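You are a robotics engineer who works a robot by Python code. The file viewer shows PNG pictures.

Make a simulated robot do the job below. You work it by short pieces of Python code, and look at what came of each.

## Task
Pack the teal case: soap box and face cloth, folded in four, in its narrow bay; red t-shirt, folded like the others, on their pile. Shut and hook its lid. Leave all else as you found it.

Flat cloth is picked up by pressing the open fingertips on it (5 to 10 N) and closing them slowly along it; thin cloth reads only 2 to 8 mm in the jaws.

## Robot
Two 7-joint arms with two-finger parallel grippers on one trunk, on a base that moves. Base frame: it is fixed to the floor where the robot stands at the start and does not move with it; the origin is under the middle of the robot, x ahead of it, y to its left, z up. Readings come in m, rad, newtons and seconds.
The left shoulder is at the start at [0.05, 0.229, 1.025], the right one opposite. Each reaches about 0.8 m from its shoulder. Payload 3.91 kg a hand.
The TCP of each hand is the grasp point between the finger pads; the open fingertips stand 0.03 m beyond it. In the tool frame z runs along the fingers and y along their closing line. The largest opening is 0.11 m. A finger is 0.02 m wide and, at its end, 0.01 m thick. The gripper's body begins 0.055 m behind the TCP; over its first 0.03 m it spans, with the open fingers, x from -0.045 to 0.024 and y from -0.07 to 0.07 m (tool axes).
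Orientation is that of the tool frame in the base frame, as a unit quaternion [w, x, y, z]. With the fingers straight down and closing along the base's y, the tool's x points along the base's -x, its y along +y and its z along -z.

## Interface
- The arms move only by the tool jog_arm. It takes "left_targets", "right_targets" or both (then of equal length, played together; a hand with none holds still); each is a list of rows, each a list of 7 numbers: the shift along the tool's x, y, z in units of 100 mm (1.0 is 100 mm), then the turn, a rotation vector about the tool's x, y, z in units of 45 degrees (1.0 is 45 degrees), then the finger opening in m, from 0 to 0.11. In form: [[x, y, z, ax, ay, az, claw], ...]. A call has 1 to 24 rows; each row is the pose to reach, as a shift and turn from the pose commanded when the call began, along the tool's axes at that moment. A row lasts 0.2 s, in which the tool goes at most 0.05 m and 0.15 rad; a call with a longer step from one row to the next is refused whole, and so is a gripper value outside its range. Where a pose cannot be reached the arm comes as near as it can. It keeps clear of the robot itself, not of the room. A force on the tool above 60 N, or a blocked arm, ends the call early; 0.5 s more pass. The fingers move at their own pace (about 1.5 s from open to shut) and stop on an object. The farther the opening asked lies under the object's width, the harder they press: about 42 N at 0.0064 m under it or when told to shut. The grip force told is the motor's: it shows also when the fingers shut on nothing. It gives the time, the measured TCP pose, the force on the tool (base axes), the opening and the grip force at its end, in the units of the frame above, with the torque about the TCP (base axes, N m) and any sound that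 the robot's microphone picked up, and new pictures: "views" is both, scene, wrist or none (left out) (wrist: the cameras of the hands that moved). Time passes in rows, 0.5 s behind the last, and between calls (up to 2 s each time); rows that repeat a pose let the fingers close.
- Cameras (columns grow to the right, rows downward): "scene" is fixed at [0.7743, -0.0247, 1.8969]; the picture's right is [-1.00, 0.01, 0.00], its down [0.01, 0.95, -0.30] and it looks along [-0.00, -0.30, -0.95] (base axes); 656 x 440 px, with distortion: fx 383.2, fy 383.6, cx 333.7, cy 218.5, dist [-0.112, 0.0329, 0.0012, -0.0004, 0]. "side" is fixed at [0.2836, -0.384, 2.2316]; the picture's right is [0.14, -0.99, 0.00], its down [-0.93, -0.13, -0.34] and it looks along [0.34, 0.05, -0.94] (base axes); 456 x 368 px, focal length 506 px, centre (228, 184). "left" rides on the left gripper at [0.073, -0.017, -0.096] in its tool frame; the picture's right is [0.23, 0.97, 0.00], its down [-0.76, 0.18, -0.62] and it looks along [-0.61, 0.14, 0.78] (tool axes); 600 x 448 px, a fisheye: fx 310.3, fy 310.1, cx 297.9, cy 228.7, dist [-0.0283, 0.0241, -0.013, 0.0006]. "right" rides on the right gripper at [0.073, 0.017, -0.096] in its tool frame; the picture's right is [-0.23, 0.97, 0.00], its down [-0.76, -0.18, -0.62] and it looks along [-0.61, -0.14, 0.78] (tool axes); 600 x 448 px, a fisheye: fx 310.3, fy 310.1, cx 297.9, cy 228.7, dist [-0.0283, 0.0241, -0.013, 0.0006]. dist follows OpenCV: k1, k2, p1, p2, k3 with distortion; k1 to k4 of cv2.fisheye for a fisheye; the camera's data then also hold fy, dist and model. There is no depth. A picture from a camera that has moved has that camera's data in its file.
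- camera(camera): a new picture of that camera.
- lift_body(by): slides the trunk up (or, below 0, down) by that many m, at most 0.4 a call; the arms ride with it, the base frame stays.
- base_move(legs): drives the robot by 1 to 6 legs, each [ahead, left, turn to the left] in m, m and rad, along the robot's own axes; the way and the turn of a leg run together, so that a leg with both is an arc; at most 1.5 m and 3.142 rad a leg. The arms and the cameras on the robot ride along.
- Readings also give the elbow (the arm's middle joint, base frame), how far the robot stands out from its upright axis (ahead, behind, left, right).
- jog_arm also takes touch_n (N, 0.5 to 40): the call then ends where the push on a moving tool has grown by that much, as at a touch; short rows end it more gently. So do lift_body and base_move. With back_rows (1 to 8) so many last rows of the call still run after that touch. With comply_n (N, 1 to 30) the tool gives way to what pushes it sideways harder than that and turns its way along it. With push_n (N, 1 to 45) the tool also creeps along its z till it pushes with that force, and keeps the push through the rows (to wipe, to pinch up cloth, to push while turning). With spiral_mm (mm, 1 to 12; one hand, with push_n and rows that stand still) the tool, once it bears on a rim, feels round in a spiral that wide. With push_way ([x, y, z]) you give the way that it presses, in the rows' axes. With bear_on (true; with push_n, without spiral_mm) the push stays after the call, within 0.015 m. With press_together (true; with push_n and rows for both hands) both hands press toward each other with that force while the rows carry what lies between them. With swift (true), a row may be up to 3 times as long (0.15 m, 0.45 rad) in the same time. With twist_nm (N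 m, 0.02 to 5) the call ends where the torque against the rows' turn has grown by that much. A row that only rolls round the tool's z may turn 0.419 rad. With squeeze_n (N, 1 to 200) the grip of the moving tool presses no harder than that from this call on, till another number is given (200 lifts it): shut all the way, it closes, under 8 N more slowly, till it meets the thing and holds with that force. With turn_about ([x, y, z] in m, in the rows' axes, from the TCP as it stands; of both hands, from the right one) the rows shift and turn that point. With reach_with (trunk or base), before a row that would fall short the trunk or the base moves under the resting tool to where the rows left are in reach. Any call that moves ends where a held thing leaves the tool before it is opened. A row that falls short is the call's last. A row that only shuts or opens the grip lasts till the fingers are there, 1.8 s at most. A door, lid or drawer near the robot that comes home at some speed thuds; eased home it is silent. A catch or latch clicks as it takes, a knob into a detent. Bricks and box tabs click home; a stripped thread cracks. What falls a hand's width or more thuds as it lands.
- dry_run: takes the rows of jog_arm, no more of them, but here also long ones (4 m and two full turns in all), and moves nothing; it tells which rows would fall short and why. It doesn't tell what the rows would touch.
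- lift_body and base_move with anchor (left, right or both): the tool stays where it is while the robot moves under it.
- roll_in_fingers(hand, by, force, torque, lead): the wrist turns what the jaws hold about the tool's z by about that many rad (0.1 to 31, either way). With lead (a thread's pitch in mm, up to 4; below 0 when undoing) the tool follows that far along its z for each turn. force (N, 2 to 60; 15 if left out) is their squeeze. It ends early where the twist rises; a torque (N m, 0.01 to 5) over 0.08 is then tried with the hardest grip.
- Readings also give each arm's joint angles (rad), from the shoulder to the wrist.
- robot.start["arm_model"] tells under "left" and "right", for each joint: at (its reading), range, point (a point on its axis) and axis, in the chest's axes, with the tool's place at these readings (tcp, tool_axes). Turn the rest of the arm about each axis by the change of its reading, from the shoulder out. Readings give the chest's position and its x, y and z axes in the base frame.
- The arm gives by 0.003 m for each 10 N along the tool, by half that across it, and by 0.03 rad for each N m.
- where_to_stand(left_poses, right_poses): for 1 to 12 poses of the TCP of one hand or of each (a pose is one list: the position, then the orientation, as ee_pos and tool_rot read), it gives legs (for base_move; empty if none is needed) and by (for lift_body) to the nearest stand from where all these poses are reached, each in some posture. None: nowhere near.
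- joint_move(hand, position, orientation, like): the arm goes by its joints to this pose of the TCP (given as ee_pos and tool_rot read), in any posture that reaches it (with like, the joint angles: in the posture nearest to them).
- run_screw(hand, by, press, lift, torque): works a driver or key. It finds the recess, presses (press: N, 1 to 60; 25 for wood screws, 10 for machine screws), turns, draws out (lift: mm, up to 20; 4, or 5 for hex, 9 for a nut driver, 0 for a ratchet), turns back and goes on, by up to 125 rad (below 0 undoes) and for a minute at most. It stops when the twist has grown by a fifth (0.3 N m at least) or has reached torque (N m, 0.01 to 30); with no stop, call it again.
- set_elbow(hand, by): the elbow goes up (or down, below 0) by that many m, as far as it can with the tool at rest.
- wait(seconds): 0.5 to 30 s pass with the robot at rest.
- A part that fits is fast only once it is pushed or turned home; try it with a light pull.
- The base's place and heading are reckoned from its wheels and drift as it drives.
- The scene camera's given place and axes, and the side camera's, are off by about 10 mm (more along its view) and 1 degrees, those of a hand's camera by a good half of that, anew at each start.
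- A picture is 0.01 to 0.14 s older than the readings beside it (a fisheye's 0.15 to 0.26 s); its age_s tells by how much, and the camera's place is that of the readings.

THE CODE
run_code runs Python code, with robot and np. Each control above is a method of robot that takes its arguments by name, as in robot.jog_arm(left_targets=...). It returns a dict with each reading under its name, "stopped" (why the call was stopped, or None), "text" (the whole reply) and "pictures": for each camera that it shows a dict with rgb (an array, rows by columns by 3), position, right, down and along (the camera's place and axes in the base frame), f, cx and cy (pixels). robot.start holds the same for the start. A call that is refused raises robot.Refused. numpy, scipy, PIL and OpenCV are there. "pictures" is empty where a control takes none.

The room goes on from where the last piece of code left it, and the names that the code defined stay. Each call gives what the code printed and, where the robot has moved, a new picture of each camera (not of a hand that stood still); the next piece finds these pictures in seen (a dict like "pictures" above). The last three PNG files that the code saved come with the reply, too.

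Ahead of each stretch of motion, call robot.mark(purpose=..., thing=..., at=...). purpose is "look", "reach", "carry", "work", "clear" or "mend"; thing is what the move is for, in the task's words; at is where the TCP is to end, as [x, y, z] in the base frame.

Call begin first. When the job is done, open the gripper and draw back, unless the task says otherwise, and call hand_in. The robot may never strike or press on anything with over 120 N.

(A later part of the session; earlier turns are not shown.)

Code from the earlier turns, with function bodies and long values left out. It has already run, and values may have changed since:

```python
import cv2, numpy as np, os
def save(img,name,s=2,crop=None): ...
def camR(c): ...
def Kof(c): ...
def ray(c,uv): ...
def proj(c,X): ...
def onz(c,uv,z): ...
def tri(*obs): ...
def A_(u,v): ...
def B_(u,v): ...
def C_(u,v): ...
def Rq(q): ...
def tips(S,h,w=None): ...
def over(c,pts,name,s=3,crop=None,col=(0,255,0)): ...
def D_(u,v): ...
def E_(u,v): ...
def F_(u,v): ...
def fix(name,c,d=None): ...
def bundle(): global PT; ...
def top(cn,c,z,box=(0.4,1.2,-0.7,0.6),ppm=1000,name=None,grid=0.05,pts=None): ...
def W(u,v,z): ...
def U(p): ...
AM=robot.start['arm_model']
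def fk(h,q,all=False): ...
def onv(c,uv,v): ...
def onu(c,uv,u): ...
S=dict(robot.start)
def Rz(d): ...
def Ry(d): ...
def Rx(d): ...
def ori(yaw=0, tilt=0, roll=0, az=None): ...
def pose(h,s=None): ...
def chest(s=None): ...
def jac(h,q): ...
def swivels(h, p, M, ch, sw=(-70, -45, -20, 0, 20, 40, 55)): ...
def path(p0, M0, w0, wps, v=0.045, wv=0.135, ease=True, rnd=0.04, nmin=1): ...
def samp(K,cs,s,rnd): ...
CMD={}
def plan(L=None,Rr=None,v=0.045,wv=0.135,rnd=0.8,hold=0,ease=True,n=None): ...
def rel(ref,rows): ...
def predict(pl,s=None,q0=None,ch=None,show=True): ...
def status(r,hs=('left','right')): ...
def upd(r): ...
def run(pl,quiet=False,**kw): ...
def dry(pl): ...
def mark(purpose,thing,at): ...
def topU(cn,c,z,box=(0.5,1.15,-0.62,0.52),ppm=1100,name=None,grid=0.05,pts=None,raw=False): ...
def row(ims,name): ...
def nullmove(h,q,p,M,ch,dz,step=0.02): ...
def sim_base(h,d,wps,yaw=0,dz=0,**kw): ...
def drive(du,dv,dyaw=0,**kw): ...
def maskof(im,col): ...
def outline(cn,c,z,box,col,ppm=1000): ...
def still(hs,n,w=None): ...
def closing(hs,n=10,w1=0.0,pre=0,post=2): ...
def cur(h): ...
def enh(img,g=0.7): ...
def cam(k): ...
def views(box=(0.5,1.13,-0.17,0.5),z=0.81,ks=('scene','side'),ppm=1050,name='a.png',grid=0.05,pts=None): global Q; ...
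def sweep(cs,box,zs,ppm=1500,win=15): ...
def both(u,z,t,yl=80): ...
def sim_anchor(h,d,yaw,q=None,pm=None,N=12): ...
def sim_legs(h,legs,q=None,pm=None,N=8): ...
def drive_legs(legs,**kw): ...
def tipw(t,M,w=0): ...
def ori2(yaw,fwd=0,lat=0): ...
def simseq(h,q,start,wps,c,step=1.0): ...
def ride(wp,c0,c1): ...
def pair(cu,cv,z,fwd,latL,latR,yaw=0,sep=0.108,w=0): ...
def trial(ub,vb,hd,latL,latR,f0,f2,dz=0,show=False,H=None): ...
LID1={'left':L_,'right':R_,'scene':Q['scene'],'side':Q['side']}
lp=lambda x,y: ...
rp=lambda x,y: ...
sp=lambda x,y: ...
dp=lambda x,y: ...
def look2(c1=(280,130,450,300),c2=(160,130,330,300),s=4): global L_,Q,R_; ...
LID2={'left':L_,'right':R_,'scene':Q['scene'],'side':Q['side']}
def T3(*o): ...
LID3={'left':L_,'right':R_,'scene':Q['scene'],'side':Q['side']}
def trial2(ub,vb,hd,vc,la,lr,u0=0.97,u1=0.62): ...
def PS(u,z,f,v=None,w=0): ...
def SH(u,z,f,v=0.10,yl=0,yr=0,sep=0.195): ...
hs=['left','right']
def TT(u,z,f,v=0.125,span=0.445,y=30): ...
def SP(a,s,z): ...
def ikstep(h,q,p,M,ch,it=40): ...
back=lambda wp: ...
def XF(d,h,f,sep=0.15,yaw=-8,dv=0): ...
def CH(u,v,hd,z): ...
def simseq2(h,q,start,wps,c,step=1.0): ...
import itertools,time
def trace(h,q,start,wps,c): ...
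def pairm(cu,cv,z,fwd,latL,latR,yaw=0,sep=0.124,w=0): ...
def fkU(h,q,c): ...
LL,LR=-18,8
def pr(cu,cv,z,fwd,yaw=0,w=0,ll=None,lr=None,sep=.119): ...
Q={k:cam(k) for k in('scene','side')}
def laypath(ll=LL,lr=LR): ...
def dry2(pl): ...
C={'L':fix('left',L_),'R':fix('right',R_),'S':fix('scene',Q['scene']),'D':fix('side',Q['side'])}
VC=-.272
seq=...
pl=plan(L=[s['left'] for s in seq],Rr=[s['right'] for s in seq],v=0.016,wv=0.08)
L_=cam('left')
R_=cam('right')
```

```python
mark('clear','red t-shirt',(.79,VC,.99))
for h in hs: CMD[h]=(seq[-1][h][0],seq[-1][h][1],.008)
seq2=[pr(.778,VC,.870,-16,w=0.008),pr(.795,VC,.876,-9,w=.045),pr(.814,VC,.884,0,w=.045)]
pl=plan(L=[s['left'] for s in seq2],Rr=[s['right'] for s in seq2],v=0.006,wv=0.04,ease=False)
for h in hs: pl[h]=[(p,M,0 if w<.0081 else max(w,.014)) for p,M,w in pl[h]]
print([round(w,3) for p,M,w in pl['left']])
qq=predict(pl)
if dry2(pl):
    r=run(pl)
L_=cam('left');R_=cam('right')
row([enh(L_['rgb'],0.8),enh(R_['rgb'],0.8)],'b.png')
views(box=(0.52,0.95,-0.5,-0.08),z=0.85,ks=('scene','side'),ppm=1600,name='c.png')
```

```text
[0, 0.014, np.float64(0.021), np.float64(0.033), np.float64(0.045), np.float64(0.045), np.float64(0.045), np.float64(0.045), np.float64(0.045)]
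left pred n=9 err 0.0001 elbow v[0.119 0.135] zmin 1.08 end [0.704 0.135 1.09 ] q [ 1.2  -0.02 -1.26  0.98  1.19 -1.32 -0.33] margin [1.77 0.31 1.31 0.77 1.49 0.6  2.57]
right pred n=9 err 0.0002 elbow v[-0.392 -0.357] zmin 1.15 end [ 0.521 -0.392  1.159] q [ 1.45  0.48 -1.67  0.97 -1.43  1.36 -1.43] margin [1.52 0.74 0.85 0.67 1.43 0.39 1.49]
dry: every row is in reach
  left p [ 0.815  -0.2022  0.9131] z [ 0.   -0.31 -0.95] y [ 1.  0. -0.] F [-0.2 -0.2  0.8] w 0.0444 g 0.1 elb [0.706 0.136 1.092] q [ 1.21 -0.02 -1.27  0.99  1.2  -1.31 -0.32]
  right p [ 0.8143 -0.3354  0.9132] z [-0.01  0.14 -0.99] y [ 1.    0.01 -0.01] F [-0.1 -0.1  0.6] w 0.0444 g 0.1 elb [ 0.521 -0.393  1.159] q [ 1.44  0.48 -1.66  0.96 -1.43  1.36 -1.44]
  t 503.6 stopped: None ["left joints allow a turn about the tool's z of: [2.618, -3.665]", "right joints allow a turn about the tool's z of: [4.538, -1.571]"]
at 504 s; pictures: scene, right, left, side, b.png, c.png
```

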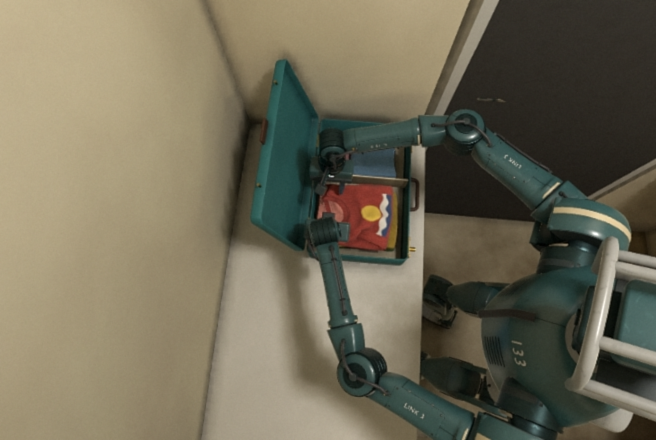

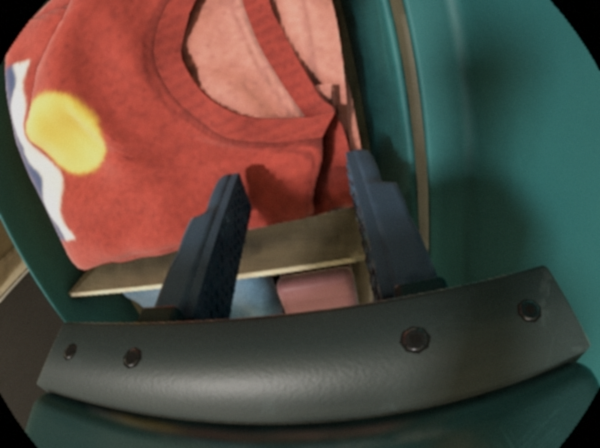

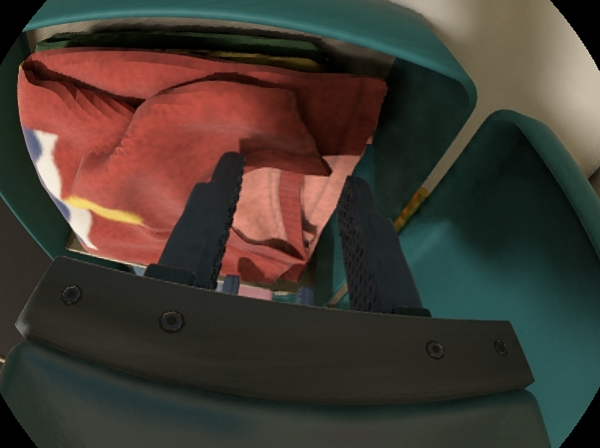

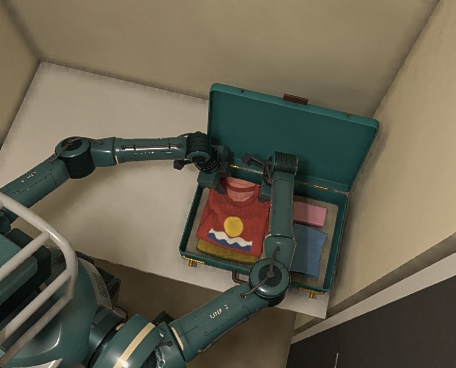

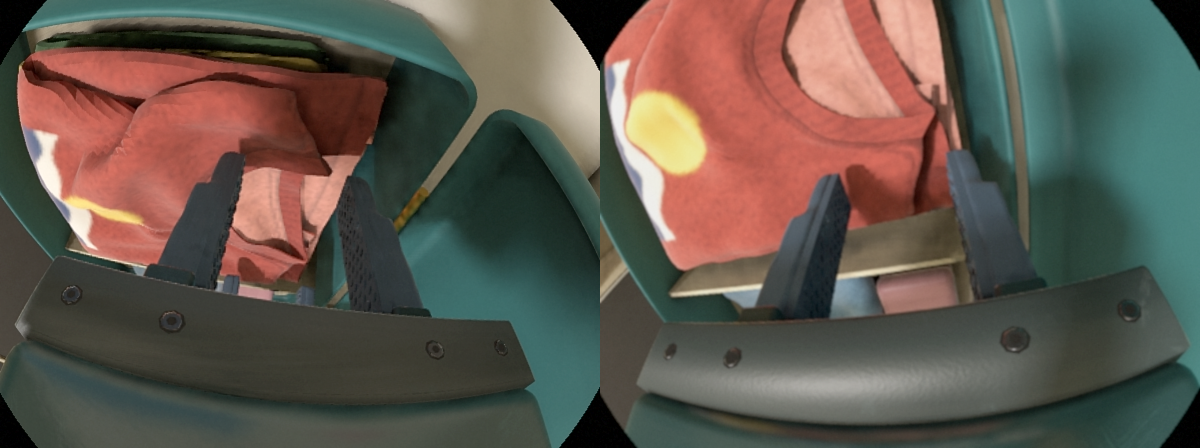

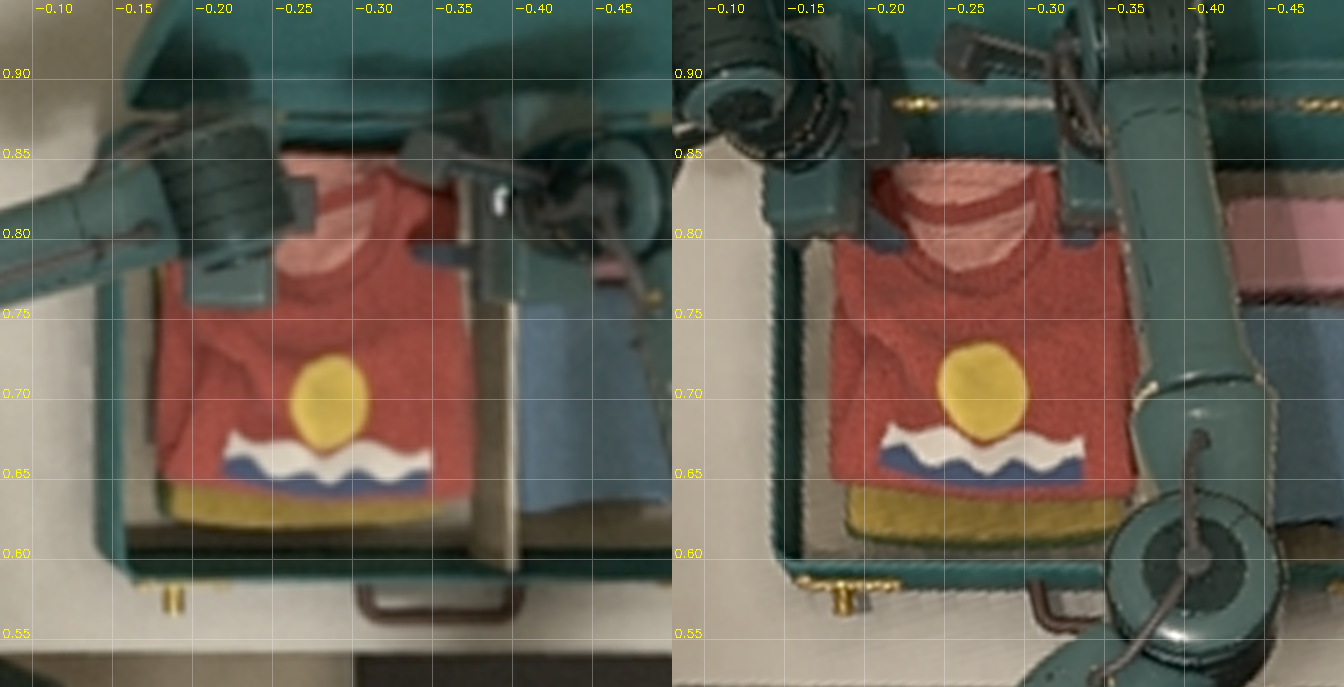

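```python
print(type(LID1),[ (k) for k in (LID1.keys() if isinstance(LID1,dict) else [])][:12])
for i,Lx in enumerate((LID1,LID2,LID3)):
    if isinstance(Lx,dict) and 'rgb' not in Lx: print(i,{k:U(v['position']).round(3) for k,v in Lx.items()})
    elif isinstance(Lx,dict): print(i,U(Lx['position']).round(3))
    else: print(i,[U(v['position']).round(3) for v in Lx])
Q={k:cam(k) for k in('scene','side')}
row([enh(cv2.resize(Q['scene']['rgb'][100:180,235:295],None,fx=9,fy=9,interpolation=cv2.INTER_CUBIC),.7),enh(cv2.resize(Q['side']['rgb'][65:145,255:335],None,fx=9,fy=9,interpolation=cv2.INTER_CUBIC),.7)],'a.png')
p,M,pts=fkU('right',S['right_joint angles'],chest());print(pts.round(3),chest()[0])
```

```text
<class 'dict'> ['left', 'right', 'scene', 'side']
0 {'left': array([0.718, 0.027, 1.199]), 'right': array([ 0.683, -0.137,  1.256]), 'scene': array([0.773, 0.055, 1.897]), 'side': array([ 0.322, -0.353,  2.232])}
1 {'left': array([ 0.747, -0.108,  1.183]), 'right': array([ 0.758, -0.276,  1.24 ]), 'scene': array([0.773, 0.055, 1.897]), 'side': array([ 0.322, -0.353,  2.232])}
2 {'left': array([ 0.809, -0.116,  1.196]), 'right': array([ 0.798, -0.285,  1.254]), 'scene': array([0.773, 0.055, 1.897]), 'side': array([ 0.322, -0.353,  2.232])}
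[[ 0.313 -0.123  1.197]
 [ 0.293 -0.185  1.197]
 [ 0.357 -0.251  1.187]
 [ 0.521 -0.392  1.159]
 [ 0.617 -0.396  1.14 ]
 [ 0.815 -0.363  1.102]
 [ 0.815 -0.355  1.047]] [0.3174 0.0485 1.1971]
at 504 s; pictures: a.png
```

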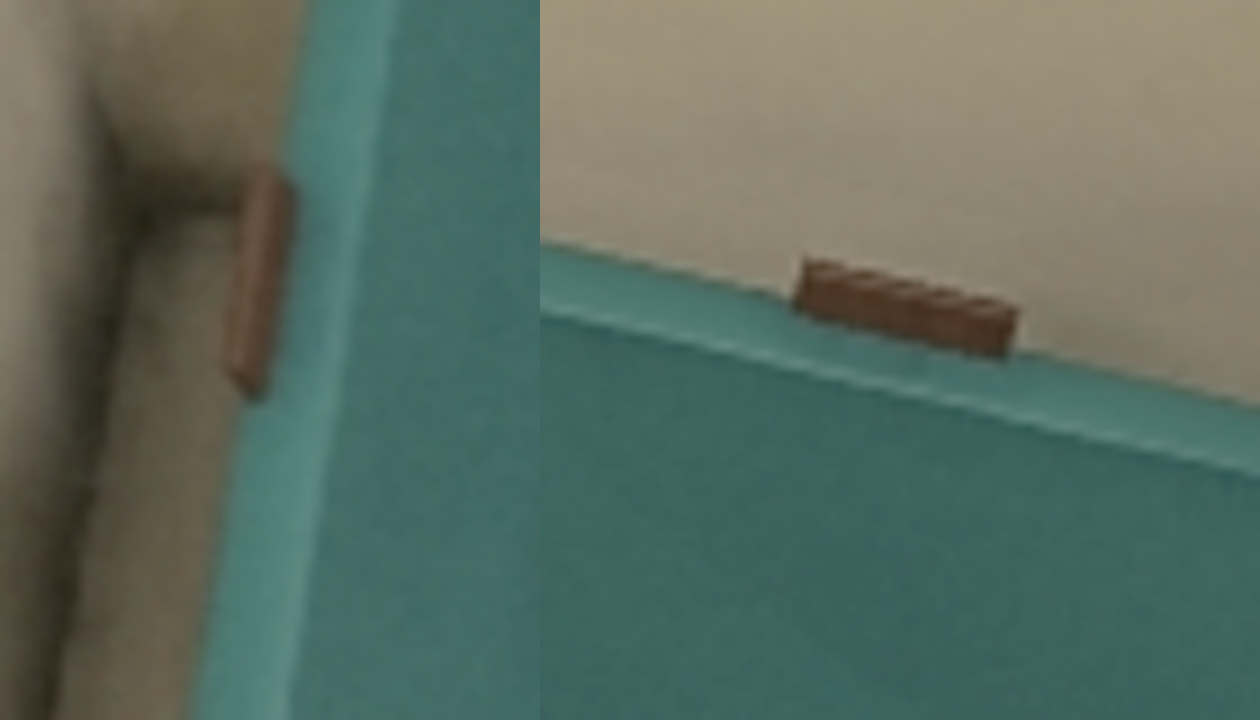

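```python
HU,HZ=.875,.88
def lidpt(th,a=.299,b=.021,v=-.355):
    t=np.radians(th);return np.array([HU-a*np.cos(t)+b*np.sin(t),v,HZ+a*np.sin(t)+b*np.cos(t)])
def lidpath(yaw,f0,f1,n=8,lat=0,w=.06):
    return [tipw(lidpt(104*(1-s))+0.008*ori2(yaw,f0+(f1-f0)*s,lat)[:,2],ori2(yaw,f0+(f1-f0)*s,lat),w) for s in np.linspace(0,1,n+1)]
def torso(P,c): return np.hypot(*(P[:,3:7,:2]-c[0][:2]).reshape(-1,2).T).min()
c0=chest();q0={h:np.array(S[h+'_joint angles']) for h in hs}
t0=time.time();res=[]
for h in hs:
 for yaw in(0,-180):
  for f0,f1 in((30,45),(45,45),(45,65),(60,70)):
   for bu,bv,hd,cz in itertools.product((.16,.24),((-.14,-.06,.03) if h=='right' else (-.16,-.08)),((-15,5,20) if h=='right' else (-25,-45)),(1.2,)):
    c=CH(bu,bv,hd,cz);lp=lidpath(yaw,f0,f1,5)
    up=tipw(cur(h)[0]+np.array([-.05,0,.15]),cur(h)[1],.06);st=ride(up,c0,c)
    q,e,_=ikstep(h,q0[h],up[0],up[1],c0)
    midp=tipw((.8,-.33,1.2),ori2((yaw-90)/2,f0/2),.08)
    q,P,er,mg,dq=simseq2(h,q,st,[midp,lp[0]],c,2.0)
    q,e,_=ikstep(h,q,*lp[0][:2],c)
    if e>.003: continue
    q,P,er,mg,dq=simseq2(h,q,lp[0],lp[1:],c,1.2)
    if er<.003: res.append((h,yaw,f0,f1,bu,bv,hd,round(mg.min(),2),int(mg.argmin()+1),round(P[:,3,1].min(),2),round(P[:,3,1].max(),2),round(torso(P,c),2),round(dq,2)))
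print(time.time()-t0)
for x in res: print(*x)
```

```text
24.86168098449707
left 0 30 45 0.24 -0.16 -45 0.02 6 -0.23 -0.07 0.27 0.19
left 0 30 45 0.24 -0.08 -45 0.02 6 -0.18 -0.07 0.33 0.24
left 0 45 45 0.16 -0.16 -45 0.02 6 -0.16 -0.07 0.33 0.21
left 0 45 45 0.24 -0.16 -25 0.02 6 -0.15 -0.07 0.27 0.21
left 0 45 45 0.24 -0.16 -45 0.02 6 -0.23 -0.06 0.27 0.18
left 0 45 45 0.24 -0.08 -45 0.02 6 -0.18 -0.07 0.33 0.18
left 0 45 65 0.16 -0.16 -45 0.02 6 -0.24 -0.07 0.3 0.23
left 0 45 65 0.24 -0.16 -25 0.02 6 -0.21 -0.07 0.24 0.23
left 0 45 65 0.24 -0.16 -45 0.02 6 -0.3 -0.06 0.24 0.21
left 0 45 65 0.24 -0.08 -45 0.02 6 -0.23 -0.06 0.31 0.21
left 0 60 70 0.16 -0.16 -45 0.02 6 -0.26 -0.07 0.29 0.3
left 0 60 70 0.16 -0.08 -45 0.02 6 -0.19 -0.06 0.35 0.29
left 0 60 70 0.24 -0.08 -45 0.02 6 -0.24 -0.06 0.31 0.22
left -180 30 45 0.24 -0.16 -45 0.02 6 -0.23 -0.06 0.27 0.19
left -180 30 45 0.24 -0.08 -45 0.02 6 -0.17 -0.06 0.33 0.24
left -180 45 45 0.16 -0.16 -45 0.02 6 -0.16 -0.06 0.33 0.21
left -180 45 45 0.24 -0.16 -25 0.02 6 -0.15 -0.06 0.27 0.21
left -180 45 45 0.24 -0.16 -45 0.02 6 -0.23 -0.06 0.27 0.17
left -180 45 45 0.24 -0.08 -45 0.02 6 -0.18 -0.06 0.33 0.16
left -180 45 65 0.16 -0.16 -45 0.02 6 -0.24 -0.06 0.3 0.23
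left -180 45 65 0.24 -0.16 -25 0.02 6 -0.21 -0.06 0.24 0.23
left -180 45 65 0.24 -0.16 -45 0.02 6 -0.3 -0.06 0.24 0.21
left -180 45 65 0.24 -0.08 -45 0.02 6 -0.22 -0.06 0.31 0.19
left -180 60 70 0.16 -0.16 -45 0.02 6 -0.26 -0.06 0.29 0.24
left -180 60 70 0.16 -0.08 -45 0.02 6 -0.19 -0.05 0.35 0.22
left -180 60 70 0.24 -0.16 -45 0.02 6 -0.31 -0.05 0.24 0.23
left -180 60 70 0.24 -0.08 -45 0.02 6 -0.24 -0.05 0.31 0.19
right 0 45 45 0.16 -0.06 5 0.02 5 -0.59 -0.44 0.4 2.22
right 0 45 45 0.24 -0.06 -15 0.02 5 -0.6 -0.45 0.35 1.55
right 0 60 70 0.24 0.03 -15 0.02 5 -0.51 -0.38 0.41 1.62
right -180 45 45 0.16 -0.06 5 0.02 5 -0.59 -0.44 0.4 2.05
right -180 45 45 0.16 0.03 20 0.03 2 -0.48 -0.4 0.45 0.24
right -180 45 45 0.24 -0.06 -15 0.02 5 -0.6 -0.45 0.35 1.62
right -180 60 70 0.24 0.03 -15 0.02 5 -0.51 -0.38 0.41 1.62
at 504 s; pictures: none, as the robot has not moved
```

```python
t0=time.time();res=[]
h='right'
for yaw in(0,180):
  for f0,f1 in((25,60),(35,50),(45,70)):
   for bu,bv,hd,cz in itertools.product((.16,.24),(-.10,-.02,.06),(-20,0,20),(1.2,1.28)):
    c=CH(bu,bv,hd,cz);lp=lidpath(yaw,f0,f1,5)
    best=None
    for j3,j5 in((-1.1,1.2),(-.6,.6)):
      for j7 in(.4,-2.6):
        q,e,_=ikstep(h,[1.5,.3,j3,.8,j5,-1.2,j7],*lp[0][:2],c,it=80)
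        if e>.002 or q[5]>0: continue
        qs=q
        q,P,er,mg,dq=simseq2(h,q,lp[0],lp[1:],c,1.5)
        if er<.003 and (best is None or mg.min()>best[7]): best=(h,yaw,f0,f1,bu,bv,hd,round(mg.min(),2),int(mg.argmin()+1),cz,round(P[:,3,1].min(),2),round(P[:,3,1].max(),2),round(torso(P,c),2),round(dq,2),qs.round(2),q.round(2))
        break
    if best and best[7]>.05: res.append(best)
print(time.time()-t0)
for x in res: print(*x)
```

```text
45.2920823097229
right 0 35 50 0.16 -0.02 20 0.09 4 1.28 -0.52 -0.4 0.42 0.47 [ 1.29  0.82 -0.51  0.77  0.75 -1.35  0.03] [ 1.    1.71 -2.22  2.22 -0.65 -0.91  2.28]
right 0 35 50 0.24 0.06 0 0.09 4 1.2 -0.48 -0.38 0.45 0.41 [ 1.71  0.52 -1.1   0.47  1.19 -1.3  -0.1 ] [ 1.52  1.99 -2.24  2.34  0.03 -0.44  1.29]
right 0 35 50 0.24 0.06 0 0.19 4 1.28 -0.47 -0.33 0.41 0.6 [ 1.39  0.52 -0.59  0.67  0.79 -1.32 -0.09] [-0.77  0.51  0.44  2.13  0.73 -0.62 -0.09]
right 0 35 50 0.24 0.06 20 0.12 4 1.28 -0.41 -0.14 0.21 0.7 [ 0.92  1.14 -0.31  1.17  0.98 -1.42  0.07] [-0.55 -0.23  1.2   2.14  1.08 -1.09 -0.88]
right 0 45 70 0.16 -0.1 0 0.16 4 1.28 -0.58 -0.43 0.33 0.38 [ 1.51  0.13 -0.67  0.3   0.64 -0.96  0.06] [-0.32  0.78 -0.53  2.05 -0.85 -0.7   1.51]
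right 0 45 70 0.16 -0.02 20 0.08 4 1.28 -0.52 -0.43 0.4 0.53 [ 1.09  0.91 -0.44  1.03  0.78 -1.21  0.15] [ 0.88  1.45 -2.38  2.06 -0.98 -1.44  2.59]
right 0 45 70 0.16 0.06 20 0.27 4 1.28 -0.42 -0.24 0.31 0.75 [ 1.15  0.96 -0.4   0.81  0.87 -1.15 -0.1 ] [-0.76  0.07  0.78  1.9   1.66 -0.38 -1.2 ]
right 0 45 70 0.24 -0.1 -20 0.16 4 1.28 -0.55 -0.44 0.29 0.38 [ 1.54 -0.23 -0.73  0.24  0.69 -0.94  0.05] [-0.18  0.68 -0.73  2.05 -0.76 -0.54  1.23]
right 0 45 70 0.24 0.06 0 0.07 4 1.2 -0.46 -0.27 0.36 0.47 [ 1.41  0.59 -0.55  0.86  0.79 -1.32 -0.03] [-0.8   0.29  0.6   2.23  1.19 -0.45 -0.63]
right 0 45 70 0.24 0.06 0 0.18 4 1.28 -0.47 -0.34 0.42 0.54 [ 1.22  0.62 -0.55  0.95  0.8  -1.2   0.  ] [-0.88  0.58  0.28  1.98  0.71  0.04 -0.07]
right 0 45 70 0.24 0.06 20 0.11 2 1.28 -0.42 -0.12 0.19 0.34 [ 0.65  1.25 -0.2   1.34  1.05 -1.18  0.18] [-0.58 -0.29  1.18  1.95  1.64 -0.87 -1.41]
right 180 35 50 0.24 0.06 0 0.06 6 1.28 -0.29 -0.14 0.2 0.32 [ 1.33  0.33  0.04  0.67  0.22 -1.42  2.86] [-0.29 -0.15  0.85  2.13  0.76 -1.22  2.29]
right 180 45 70 0.24 0.06 0 0.07 7 1.2 -0.29 -0.09 0.15 0.3 [ 1.34  0.33  0.09  0.86  0.23 -1.46  2.86] [-0.14 -0.32  1.12  2.23  1.08 -1.3   2.02]
right 180 45 70 0.24 0.06 0 0.12 7 1.28 -0.27 -0.11 0.17 0.29 [ 1.15  0.31  0.15  0.95  0.23 -1.37  2.84] [-0.32 -0.25  0.95  1.98  1.25 -1.01  1.83]
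at 504 s; pictures: none, as the robot has not moved
```

```python
def lidwp(th,fwd,yaw,w=.06,d=.006,**k):
    M=ori2(yaw,fwd,0);return tipw(lidpt(th,**k)+d*M[:,2],M,w)
def anchor_sim(h,q,wp,ca,cb,N=6):
    E=[];er=0;Qs=[]
    ya,yb=[np.degrees(np.arctan2(c[1][1,0],c[1][0,0])) for c in(ca,cb)]
    for f in np.arange(1,N+1)/N:
        c=(ca[0]+f*(cb[0]-ca[0]),Rz(ya+f*(yb-ya)));q,e,pts=ikstep(h,q,wp[0],wp[1],c);E.append(pts);er=max(er,e);Qs.append(q)
    Qs=np.array(Qs);rg=np.array(AM[h]['range']);return q,np.array(E),er,np.minimum(Qs-rg[:,0],rg[:,1]-Qs).min(0)
h='right';c0=chest()
for yaw in(0,-180):
  for f0 in(30,40,50):
    for dz in(0,.08):
      c=(c0[0]+np.array([0,0,dz]),c0[1])
      st=ride(cur(h),c0,c)
      wps=[tipw((.79,-.335,1.0+dz),ori2(-90,8,8),.045),tipw((.86,-.35,1.21),ori2((yaw-90)/2,f0*.7,0),.08),lidwp(104,f0,yaw,d=-.04),lidwp(104,f0,yaw)]
      q,P,er,mg,dq=simseq2(h,q0[h],st,wps,c,1.2)
      print(yaw,f0,dz,'approach err %.3f mg %.2f(j%d) ev %.2f'%(er,mg.min(),mg.argmin()+1,P[:,3,1].min()),q.round(2),P[-1,3].round(2))
      q,P,er,mg,dq=simseq2(h,q,wps[-1],[lidwp(th,f0,yaw) for th in(92,80,70,60)],c,1.2)
      print('      to 60 err %.3f mg %.2f(j%d) ev %.2f'%(er,mg.min(),mg.argmin()+1,P[:,3,1].min()),q.round(2),P[-1,3].round(2))
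```

```text
0 30 0 approach err 0.019 mg 0.02(j7) ev -0.44 [ 1.84  0.32 -1.63  0.73 -1.51  1.22 -2.98] [ 0.55 -0.35  1.26]
      to 60 err 0.005 mg 0.02(j7) ev -0.48 [ 1.88  1.02 -1.52  1.81 -1.58  1.37 -2.64] [ 0.38 -0.48  1.25]
0 30 0.08 approach err 0.012 mg 0.02(j7) ev -0.44 [ 1.71  0.34 -1.62  0.77 -1.57  1.12 -2.98] [ 0.55 -0.36  1.32]
      to 60 err 0.000 mg 0.04(j7) ev -0.48 [ 1.81  1.07 -1.67  1.9  -1.7   1.18 -2.58] [ 0.37 -0.48  1.31]
0 40 0 approach err 0.003 mg 0.02(j7) ev -0.44 [ 1.8   0.4  -1.58  0.84 -1.57  1.08 -2.98] [ 0.53 -0.37  1.26]
      to 60 err 0.000 mg 0.11(j7) ev -0.49 [ 1.93  1.13 -1.62  1.95 -1.68  1.17 -2.57] [ 0.34 -0.49  1.25]
0 40 0.08 approach err 0.000 mg 0.05(j7) ev -0.44 [ 1.65  0.44 -1.55  0.91 -1.67  0.97 -2.95] [ 0.53 -0.38  1.3 ]
      to 60 err 0.000 mg 0.18(j7) ev -0.49 [ 1.71  1.17 -1.61  2.02 -1.88  1.04 -2.5 ] [ 0.34 -0.49  1.3 ]
0 50 0 approach err 0.000 mg 0.14(j7) ev -0.44 [ 1.74  0.52 -1.51  1.05 -1.73  0.91 -2.87] [ 0.51 -0.4   1.24]
      to 60 err 0.000 mg 0.24(j7) ev -0.49 [ 1.81  1.22 -1.53  2.07 -1.86  1.02 -2.49] [ 0.32 -0.49  1.23]
0 50 0.08 approach err 0.000 mg 0.22(j7) ev -0.44 [ 1.63  0.55 -1.59  1.12 -1.8   0.76 -2.78] [ 0.51 -0.41  1.29]
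      to 60 err 0.000 mg 0.34(j7) ev -0.49 [ 1.67  1.25 -1.65  2.12 -2.09  0.86 -2.38] [ 0.31 -0.49  1.29]
-180 30 0 approach err 0.000 mg 0.10(j4) ev -0.44 [ 1.82  0.04 -1.54  0.13 -1.47  1.31 -0.22] [ 0.58 -0.27  1.27]
      to 60 err 0.000 mg 0.66(j6) ev -0.48 [ 1.93  1.02 -1.59  1.81 -1.56  1.35  0.5 ] [ 0.37 -0.48  1.26]
-180 30 0.08 approach err 0.000 mg 0.53(j4) ev -0.44 [ 1.69  0.25 -1.57  0.57 -1.53  1.17 -0.  ] [ 0.56 -0.33  1.31]
      to 60 err 0.000 mg 0.61(j4) ev -0.48 [ 1.78  1.07 -1.65  1.9  -1.71  1.19  0.56] [ 0.37 -0.48  1.31]
-180 40 0 approach err 0.000 mg 0.57(j6) ev -0.44 [ 1.79  0.38 -1.53  0.79 -1.59  1.1   0.12] [ 0.54 -0.37  1.26]
      to 60 err 0.000 mg 0.56(j4) ev -0.49 [ 1.89  1.13 -1.56  1.95 -1.69  1.19  0.57] [ 0.35 -0.49  1.24]
-180 40 0.08 approach err 0.000 mg 0.61(j6) ev -0.44 [ 1.65  0.44 -1.55  0.91 -1.67  0.97  0.19] [ 0.53 -0.38  1.3 ]
      to 60 err 0.000 mg 0.49(j4) ev -0.49 [ 1.71  1.17 -1.62  2.02 -1.88  1.03  0.64] [ 0.34 -0.49  1.3 ]
-180 50 0 approach err 0.000 mg 0.61(j6) ev -0.44 [ 1.73  0.52 -1.51  1.05 -1.73  0.91  0.27] [ 0.51 -0.4   1.24]
      to 60 err 0.000 mg 0.44(j4) ev -0.49 [ 1.8   1.22 -1.53  2.07 -1.86  1.02  0.65] [ 0.32 -0.49  1.23]
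-180 50 0.08 approach err 0.000 mg 0.62(j6) ev -0.45 [ 1.6   0.55 -1.53  1.12 -1.84  0.79  0.35] [ 0.51 -0.41  1.28]
      to 60 err 0.000 mg 0.39(j4) ev -0.49 [ 1.6   1.25 -1.57  2.12 -2.1   0.88  0.75] [ 0.31 -0.49  1.28]
at 504 s; pictures: none, as the robot has not moved
```

```python
def oriH(yaw,fwd,lat): return Rx(lat)@Ry(-fwd)@ori(yaw)
def hookpath(side,yaw,fwd,lat0,lat1,w=.012,n=4):
    pv=-.228 if side=='L' else -.49;s=1 if side=='L' else -1;out=[]
    for f in np.linspace(0,1,n+1):
        a=np.radians(95*f);M=oriH(yaw,fwd,lat0+(lat1-lat0)*f)
        out.append(tipw(np.array([.572,pv+s*.038*np.cos(a),.852+.038*np.sin(a)])+.005*M[:,2],M,w))
    return out
h='right';f0=40;yaw=-180
wps=[tipw((.79,-.335,1.0),ori2(-90,8,8),.045),tipw((.86,-.35,1.21),ori2(-135,28,0),.08),lidwp(104,f0,yaw,d=-.04),lidwp(104,f0,yaw)]+[lidwp(th,f0,yaw) for th in(92,80,70,60)]
q60,P,er,mg,dq=simseq2(h,q0[h],cur(h),wps,c0,1.2)
for bu,bv,hd,cz in itertools.product((.04,.12),(-.06,.02),(-18,-5,8),(1.197,1.10)):
    c=CH(bu,bv,hd,cz)
    q,P1,e1,m1=anchor_sim(h,q60,wps[-1],c0,c)
    lp=[lidwp(th,f0,yaw) for th in(45,30,15,0)]
    q,P2,e2,m2,dq=simseq2(h,q,wps[-1],lp,c,1.2)
    hp=hookpath('R',-180,38,-30,-20)
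    q,P3,e3,m3,dq=simseq2(h,q,lp[-1],[tipw((.53,-.45,.9),oriH(-180,38,-15))]+hp,c,1.2)
    hl=hookpath('L',-180,38,0,0)
    q,P4,e4,m4,dq=simseq2(h,q,hp[-1],[tipw((.52,-.4,.93),oriH(-180,38,-10))]+hl,c,1.2)
    print(bu,bv,hd,cz,' | '.join('%.3f %.2f(j%d) ev %.2f'%(e,m.min(),m.argmin()+1,P[:,3,1].min()) for e,m,P in((e1,m1,P1),(e2,m2,P2),(e3,m3,P3),(e4,m4,P4))))
```

```text
0.04 -0.06 -18 1.197 0.000 0.41(j4) ev -0.49 | 0.000 0.53(j5) ev -0.53 | 0.000 0.29(j5) ev -0.56 | 0.000 0.38(j5) ev -0.56
0.04 -0.06 -18 1.1 0.014 0.21(j4) ev -0.49 | 0.000 0.55(j2) ev -0.54 | 0.000 0.50(j5) ev -0.57 | 0.000 0.58(j4) ev -0.56
0.04 -0.06 -5 1.197 0.000 0.66(j4) ev -0.50 | 0.000 0.42(j5) ev -0.55 | 0.000 0.19(j5) ev -0.58 | 0.000 0.30(j5) ev -0.58
0.04 -0.06 -5 1.1 0.000 0.68(j4) ev -0.49 | 0.000 0.56(j4) ev -0.56 | 0.000 0.41(j5) ev -0.59 | 0.000 0.37(j4) ev -0.58
0.04 -0.06 8 1.197 0.000 0.63(j4) ev -0.51 | 0.000 0.32(j5) ev -0.56 | 0.000 0.10(j5) ev -0.58 | 0.000 0.22(j5) ev -0.58
0.04 -0.06 8 1.1 0.000 0.65(j4) ev -0.50 | 0.000 0.37(j4) ev -0.57 | 0.000 0.30(j4) ev -0.59 | 0.000 0.19(j4) ev -0.59
0.04 0.02 -18 1.197 0.005 0.14(j4) ev -0.48 | 0.000 0.68(j5) ev -0.48 | 0.000 0.39(j5) ev -0.50 | 0.000 0.40(j5) ev -0.50
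0.04 0.02 -18 1.1 0.024 0.17(j4) ev -0.48 | 0.000 0.47(j4) ev -0.48 | 0.000 0.58(j5) ev -0.50 | 0.000 0.62(j5) ev -0.50
0.04 0.02 -5 1.197 0.000 0.68(j4) ev -0.48 | 0.000 0.56(j5) ev -0.50 | 0.000 0.27(j5) ev -0.51 | 0.000 0.31(j5) ev -0.51
0.04 0.02 -5 1.1 0.000 0.57(j4) ev -0.48 | 0.000 0.65(j4) ev -0.50 | 0.000 0.50(j5) ev -0.52 | 0.000 0.45(j4) ev -0.52
0.04 0.02 8 1.197 0.000 0.65(j4) ev -0.49 | 0.000 0.47(j5) ev -0.50 | 0.000 0.17(j5) ev -0.51 | 0.000 0.21(j5) ev -0.51
0.04 0.02 8 1.1 0.000 0.67(j4) ev -0.49 | 0.000 0.48(j4) ev -0.50 | 0.000 0.45(j4) ev -0.51 | 0.000 0.28(j4) ev -0.51
0.12 -0.06 -18 1.197 0.000 0.65(j4) ev -0.50 | 0.000 0.36(j5) ev -0.57 | 0.000 0.14(j5) ev -0.59 | 0.000 0.24(j5) ev -0.59
0.12 -0.06 -18 1.1 0.000 0.67(j4) ev -0.50 | 0.000 0.46(j4) ev -0.57 | 0.000 0.37(j4) ev -0.59 | 0.000 0.27(j4) ev -0.59
0.12 -0.06 -5 1.197 0.000 0.61(j4) ev -0.52 | 0.000 0.25(j5) ev -0.58 | 0.000 0.04(j5) ev -0.60 | 0.000 0.16(j4) ev -0.60
0.12 -0.06 -5 1.1 0.000 0.63(j4) ev -0.51 | 0.000 0.26(j4) ev -0.59 | 0.000 0.18(j4) ev -0.60 | 0.000 0.08(j4) ev -0.60
0.12 -0.06 8 1.197 0.000 0.58(j4) ev -0.53 | 0.000 0.15(j5) ev -0.58 | 0.007 0.02(j3) ev -0.59 | 0.002 0.02(j3) ev -0.59
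0.12 -0.06 8 1.1 0.000 0.55(j6) ev -0.52 | 0.000 0.09(j4) ev -0.59 | 0.000 0.04(j4) ev -0.59 | 0.022 0.02(j4) ev -0.59
0.12 0.02 -18 1.197 0.000 0.67(j4) ev -0.48 | 0.000 0.50(j5) ev -0.51 | 0.000 0.22(j5) ev -0.52 | 0.000 0.25(j5) ev -0.52
0.12 0.02 -18 1.1 0.000 0.69(j4) ev -0.48 | 0.000 0.55(j4) ev -0.51 | 0.000 0.47(j5) ev -0.52 | 0.000 0.35(j4) ev -0.52
0.12 0.02 -5 1.197 0.000 0.64(j4) ev -0.49 | 0.000 0.39(j5) ev -0.52 | 0.000 0.11(j5) ev -0.52 | 0.000 0.15(j5) ev -0.52
0.12 0.02 -5 1.1 0.000 0.66(j4) ev -0.49 | 0.000 0.36(j4) ev -0.52 | 0.000 0.33(j4) ev -0.52 | 0.000 0.16(j4) ev -0.52
0.12 0.02 8 1.197 0.000 0.60(j4) ev -0.49 | 0.000 0.28(j4) ev -0.51 | 0.000 0.02(j5) ev -0.51 | 0.000 0.03(j5) ev -0.51
0.12 0.02 8 1.1 0.000 0.57(j6) ev -0.49 | 0.000 0.21(j4) ev -0.51 | 0.000 0.20(j4) ev -0.51 | 0.003 0.02(j4) ev -0.51
at 504 s; pictures: none, as the robot has not moved
```

```python
Lw=[tipw((.80,-.21,.95),ori2(-90,6,LL),.045),tipw((.76,-.12,1.0),ori2(-90,12,LL),.045),tipw((.72,-.03,1.02),ori2(-90,18,LL),.045),tipw((.70,0,1.02),ori2(-90,20,LL),.045)]
Rw=[tipw((.80,-.335,.95),ori2(-90,6,LR),.045),tipw((.79,-.345,1.07),ori2(-115,16,4),.07),tipw((.85,-.355,1.20),ori2(-155,31,0),.09),lidwp(104,40,-180,w=.09,d=-.055)]
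pl=plan(L=Lw,Rr=Rw,v=0.04,wv=0.13)
qq=predict(pl)
c2=CH(.07,.05,-10,1.197);p,M,pts=fkU('left',qq['left'],c2);print('left after ride',p.round(2),'elbow',pts[3].round(2))
for p,M,w in pl['right']:
    t=p+.03*M[:,2];cm=p+M@np.array([.073,.017,-.096]);cor=[p+M@np.array([x,y,-.055]) for x in(-.045,.024) for y in(-.07,.07)]+[t+M[:,1]*s*(w/2+.01) for s in(1,-1)]+[cm]
    cl=min([(.875+.255*(c[2]-.88))-c[0] if c[2]<1.17 else np.hypot(max(.945-c[0],0),c[2]-1.17) for c in cor]);print(t.round(2),'%.3f'%cl,end=' | ')
ok=dry2(pl)
```

```text
left pred n=16 err 0.0002 elbow v[0.142 0.339] zmin 1.10 end [0.727 0.339 1.132] q [ 1.29  0.66 -1.21  2.37  1.11 -1.68  0.27] margin [1.66 0.41 1.29 0.14 1.68 0.33 2.73]
right pred n=16 err 0.0002 elbow v[-0.450 -0.393] zmin 1.17 end [ 0.508 -0.393  1.281] q [ 1.87  0.5  -1.51  0.99 -1.59  1.2   0.21] margin [1.05 0.9  0.91 0.96 1.27 0.6  1.62]
left after ride [0.44 0.06 1.05] elbow [0.43 0.4  1.13]
[ 0.81 -0.33  0.9 ] 0.023 | [ 0.8  -0.33  0.94] 0.046 | [ 0.8  -0.34  0.97] 0.066 | [ 0.8  -0.34  1.01] 0.077 | [ 0.79 -0.34  1.04] 0.086 | [ 0.79 -0.34  1.07] 0.093 | [ 0.8  -0.35  1.09] 0.093 | [ 0.81 -0.35  1.12] 0.091 | [ 0.82 -0.35  1.14] 0.090 | [ 0.83 -0.35  1.16] 0.084 | [ 0.84 -0.35  1.18] 0.083 | [ 0.86 -0.35  1.2 ] 0.080 | [ 0.88 -0.35  1.2 ] 0.068 | [ 0.9  -0.35  1.2 ] 0.055 | [ 0.92 -0.35  1.21] 0.043 | [ 0.93 -0.36  1.21] 0.039 | dry: every row is in reach
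at 504 s; pictures: scene, side
```

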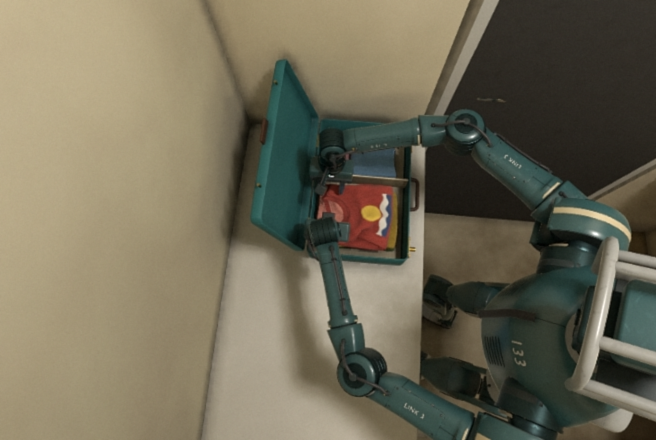

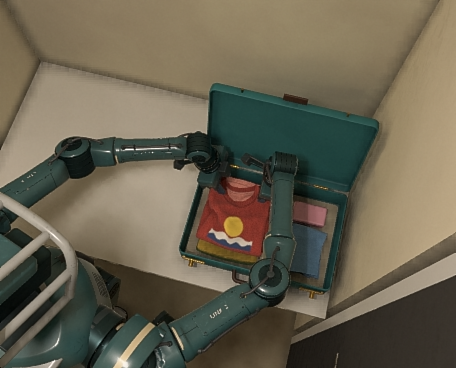

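```python
Lw=[tipw((.80,-.21,.95),ori2(-90,6,LL),.045),tipw((.775,-.13,1.0),ori2(-90,12,LL),.045),tipw((.755,-.06,1.02),ori2(-90,16,LL),.045),tipw((.75,-.035,1.02),ori2(-90,18,LL),.045)]
pl=plan(L=Lw,Rr=Rw,v=0.04,wv=0.13)
qq=predict(pl)
if dry2(pl):
    mark('reach','lid of the teal case',tuple(Rw[-1][0]))
    r=run(pl)
L_=cam('left');R_=cam('right')
row([enh(L_['rgb'],0.8),enh(R_['rgb'],0.8)],'b.png')
views(box=(0.52,0.95,-0.6,-0.1),z=0.85,ks=('scene','side'),ppm=1500,name='c.png')
```

```text
left pred n=16 err 0.0002 elbow v[0.142 0.317] zmin 1.10 end [0.733 0.317 1.134] q [ 1.31  0.59 -1.21  2.13  1.12 -1.61  0.12] margin [1.65 0.41 1.29 0.38 1.68 0.4  2.74]
right pred n=16 err 0.0002 elbow v[-0.450 -0.393] zmin 1.17 end [ 0.508 -0.393  1.281] q [ 1.87  0.5  -1.51  0.99 -1.59  1.2   0.21] margin [1.05 0.9  0.91 0.96 1.27 0.6  1.62]
dry: every row is in reach
  left p [ 0.7419 -0.0256  1.0486] z [ 0.29 -0.3  -0.91] y [0.95 0.   0.31] F [-0.1 -0.3  0.7] w 0.0444 g 0.0 elb [0.734 0.315 1.134] q [ 1.31  0.58 -1.21  2.12  1.13 -1.62  0.13]
  right p [ 0.9132 -0.3543  1.2288] z [ 0.64 -0.   -0.77] y [-0. -1.  0.] F [-0.1 -0.6  0.7] w 0.0904 g 0.1 elb [ 0.507 -0.393  1.284] q [ 1.88  0.5  -1.54  1.   -1.58  1.19  0.21]
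  t 507.3 stopped: None ["left joints allow a turn about the tool's z of: [3.316, -3.142]", "right joints allow a turn about the tool's z of: [2.793, -3.142]"]
at 507 s; pictures: scene, right, left, side, b.png, c.png
```

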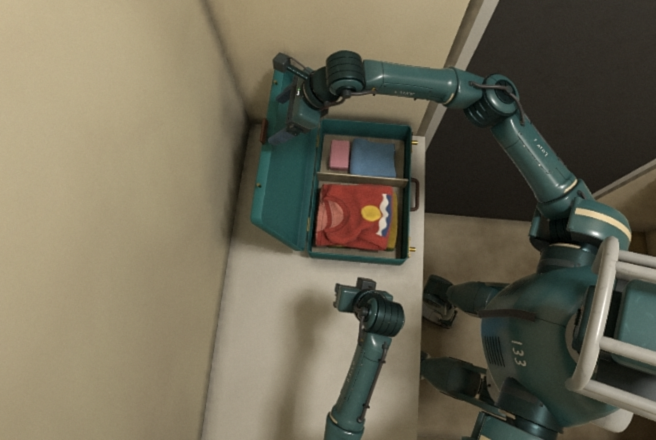

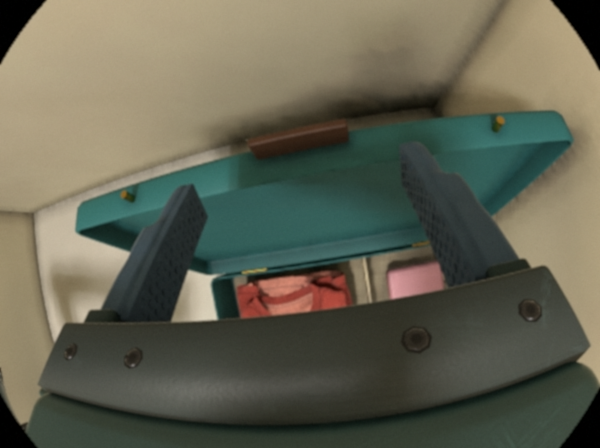

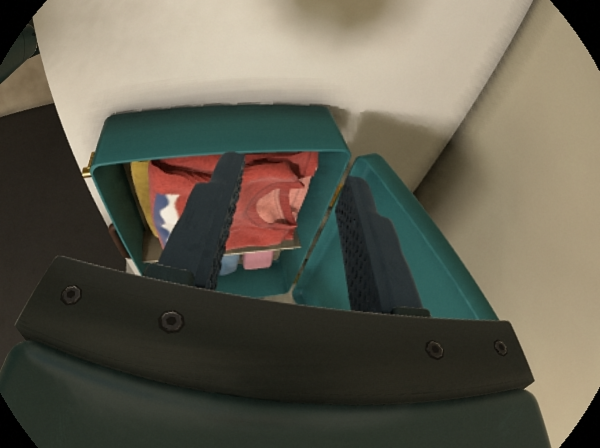

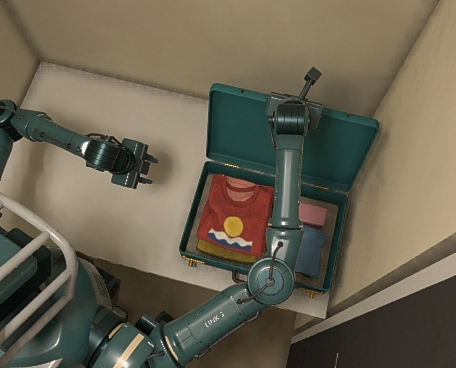

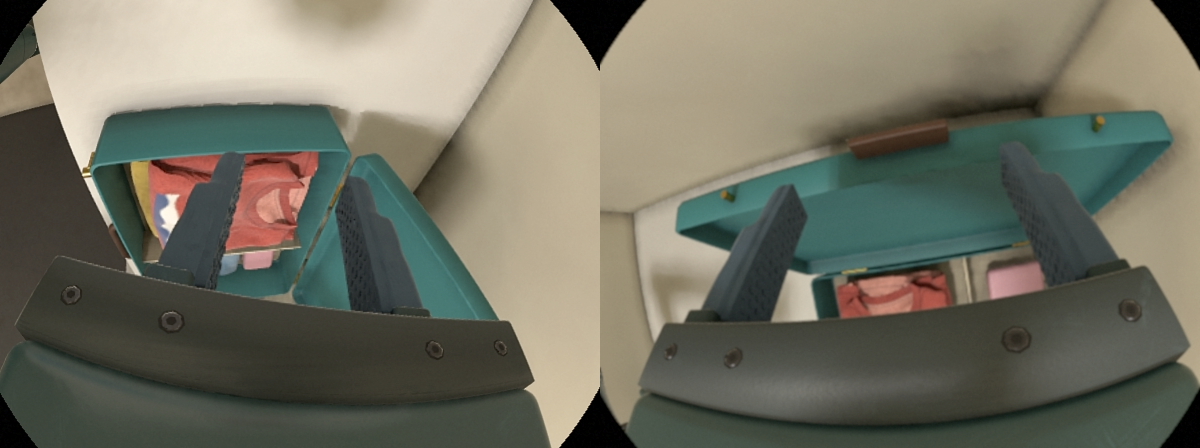

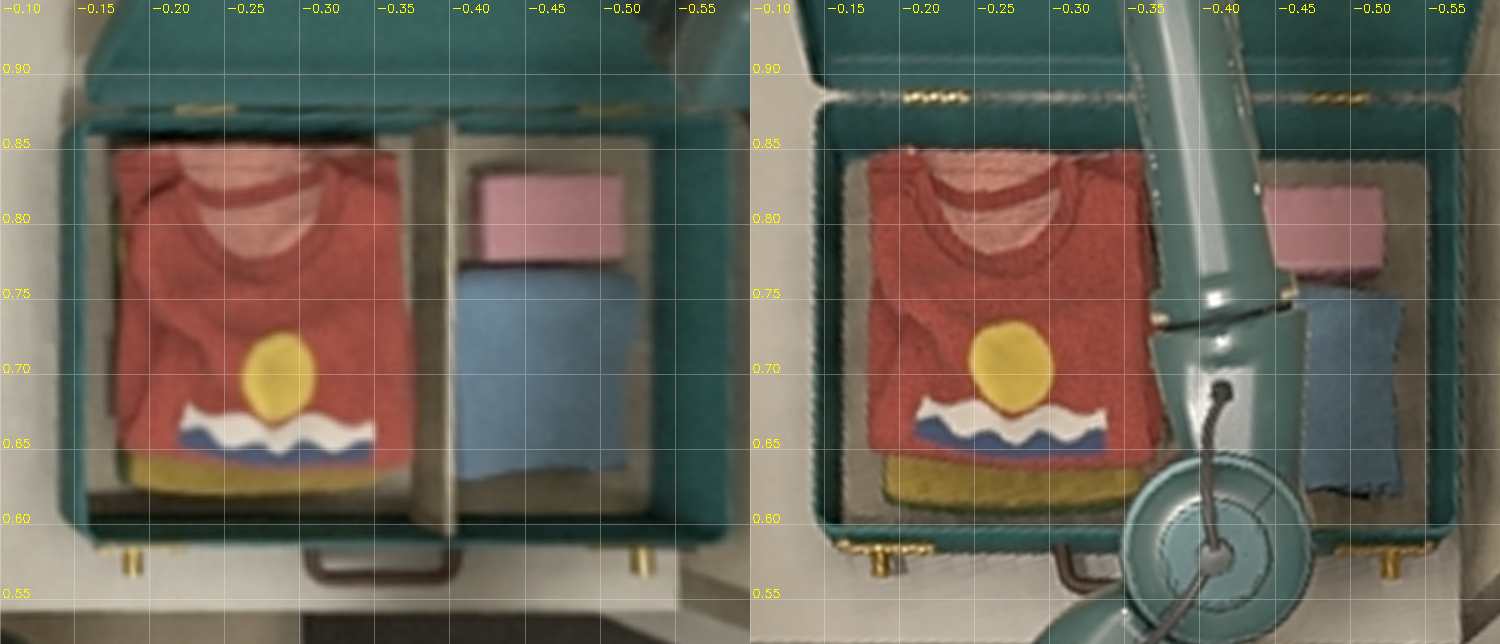

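```python
save(enh(R_['rgb'],0.7),'a.png',7,(220,95,380,195))
im=enh(LID3['right']['rgb'],.7);print(U(LID3['right']['position']))
save(im,'b.png',2)
save(enh(R_['rgb'],0.7),'c.png',5,(190,220,470,320))
```

```text
[ 0.798  -0.2852  1.254 ]
at 507 s; pictures: a.png, b.png, c.png
```

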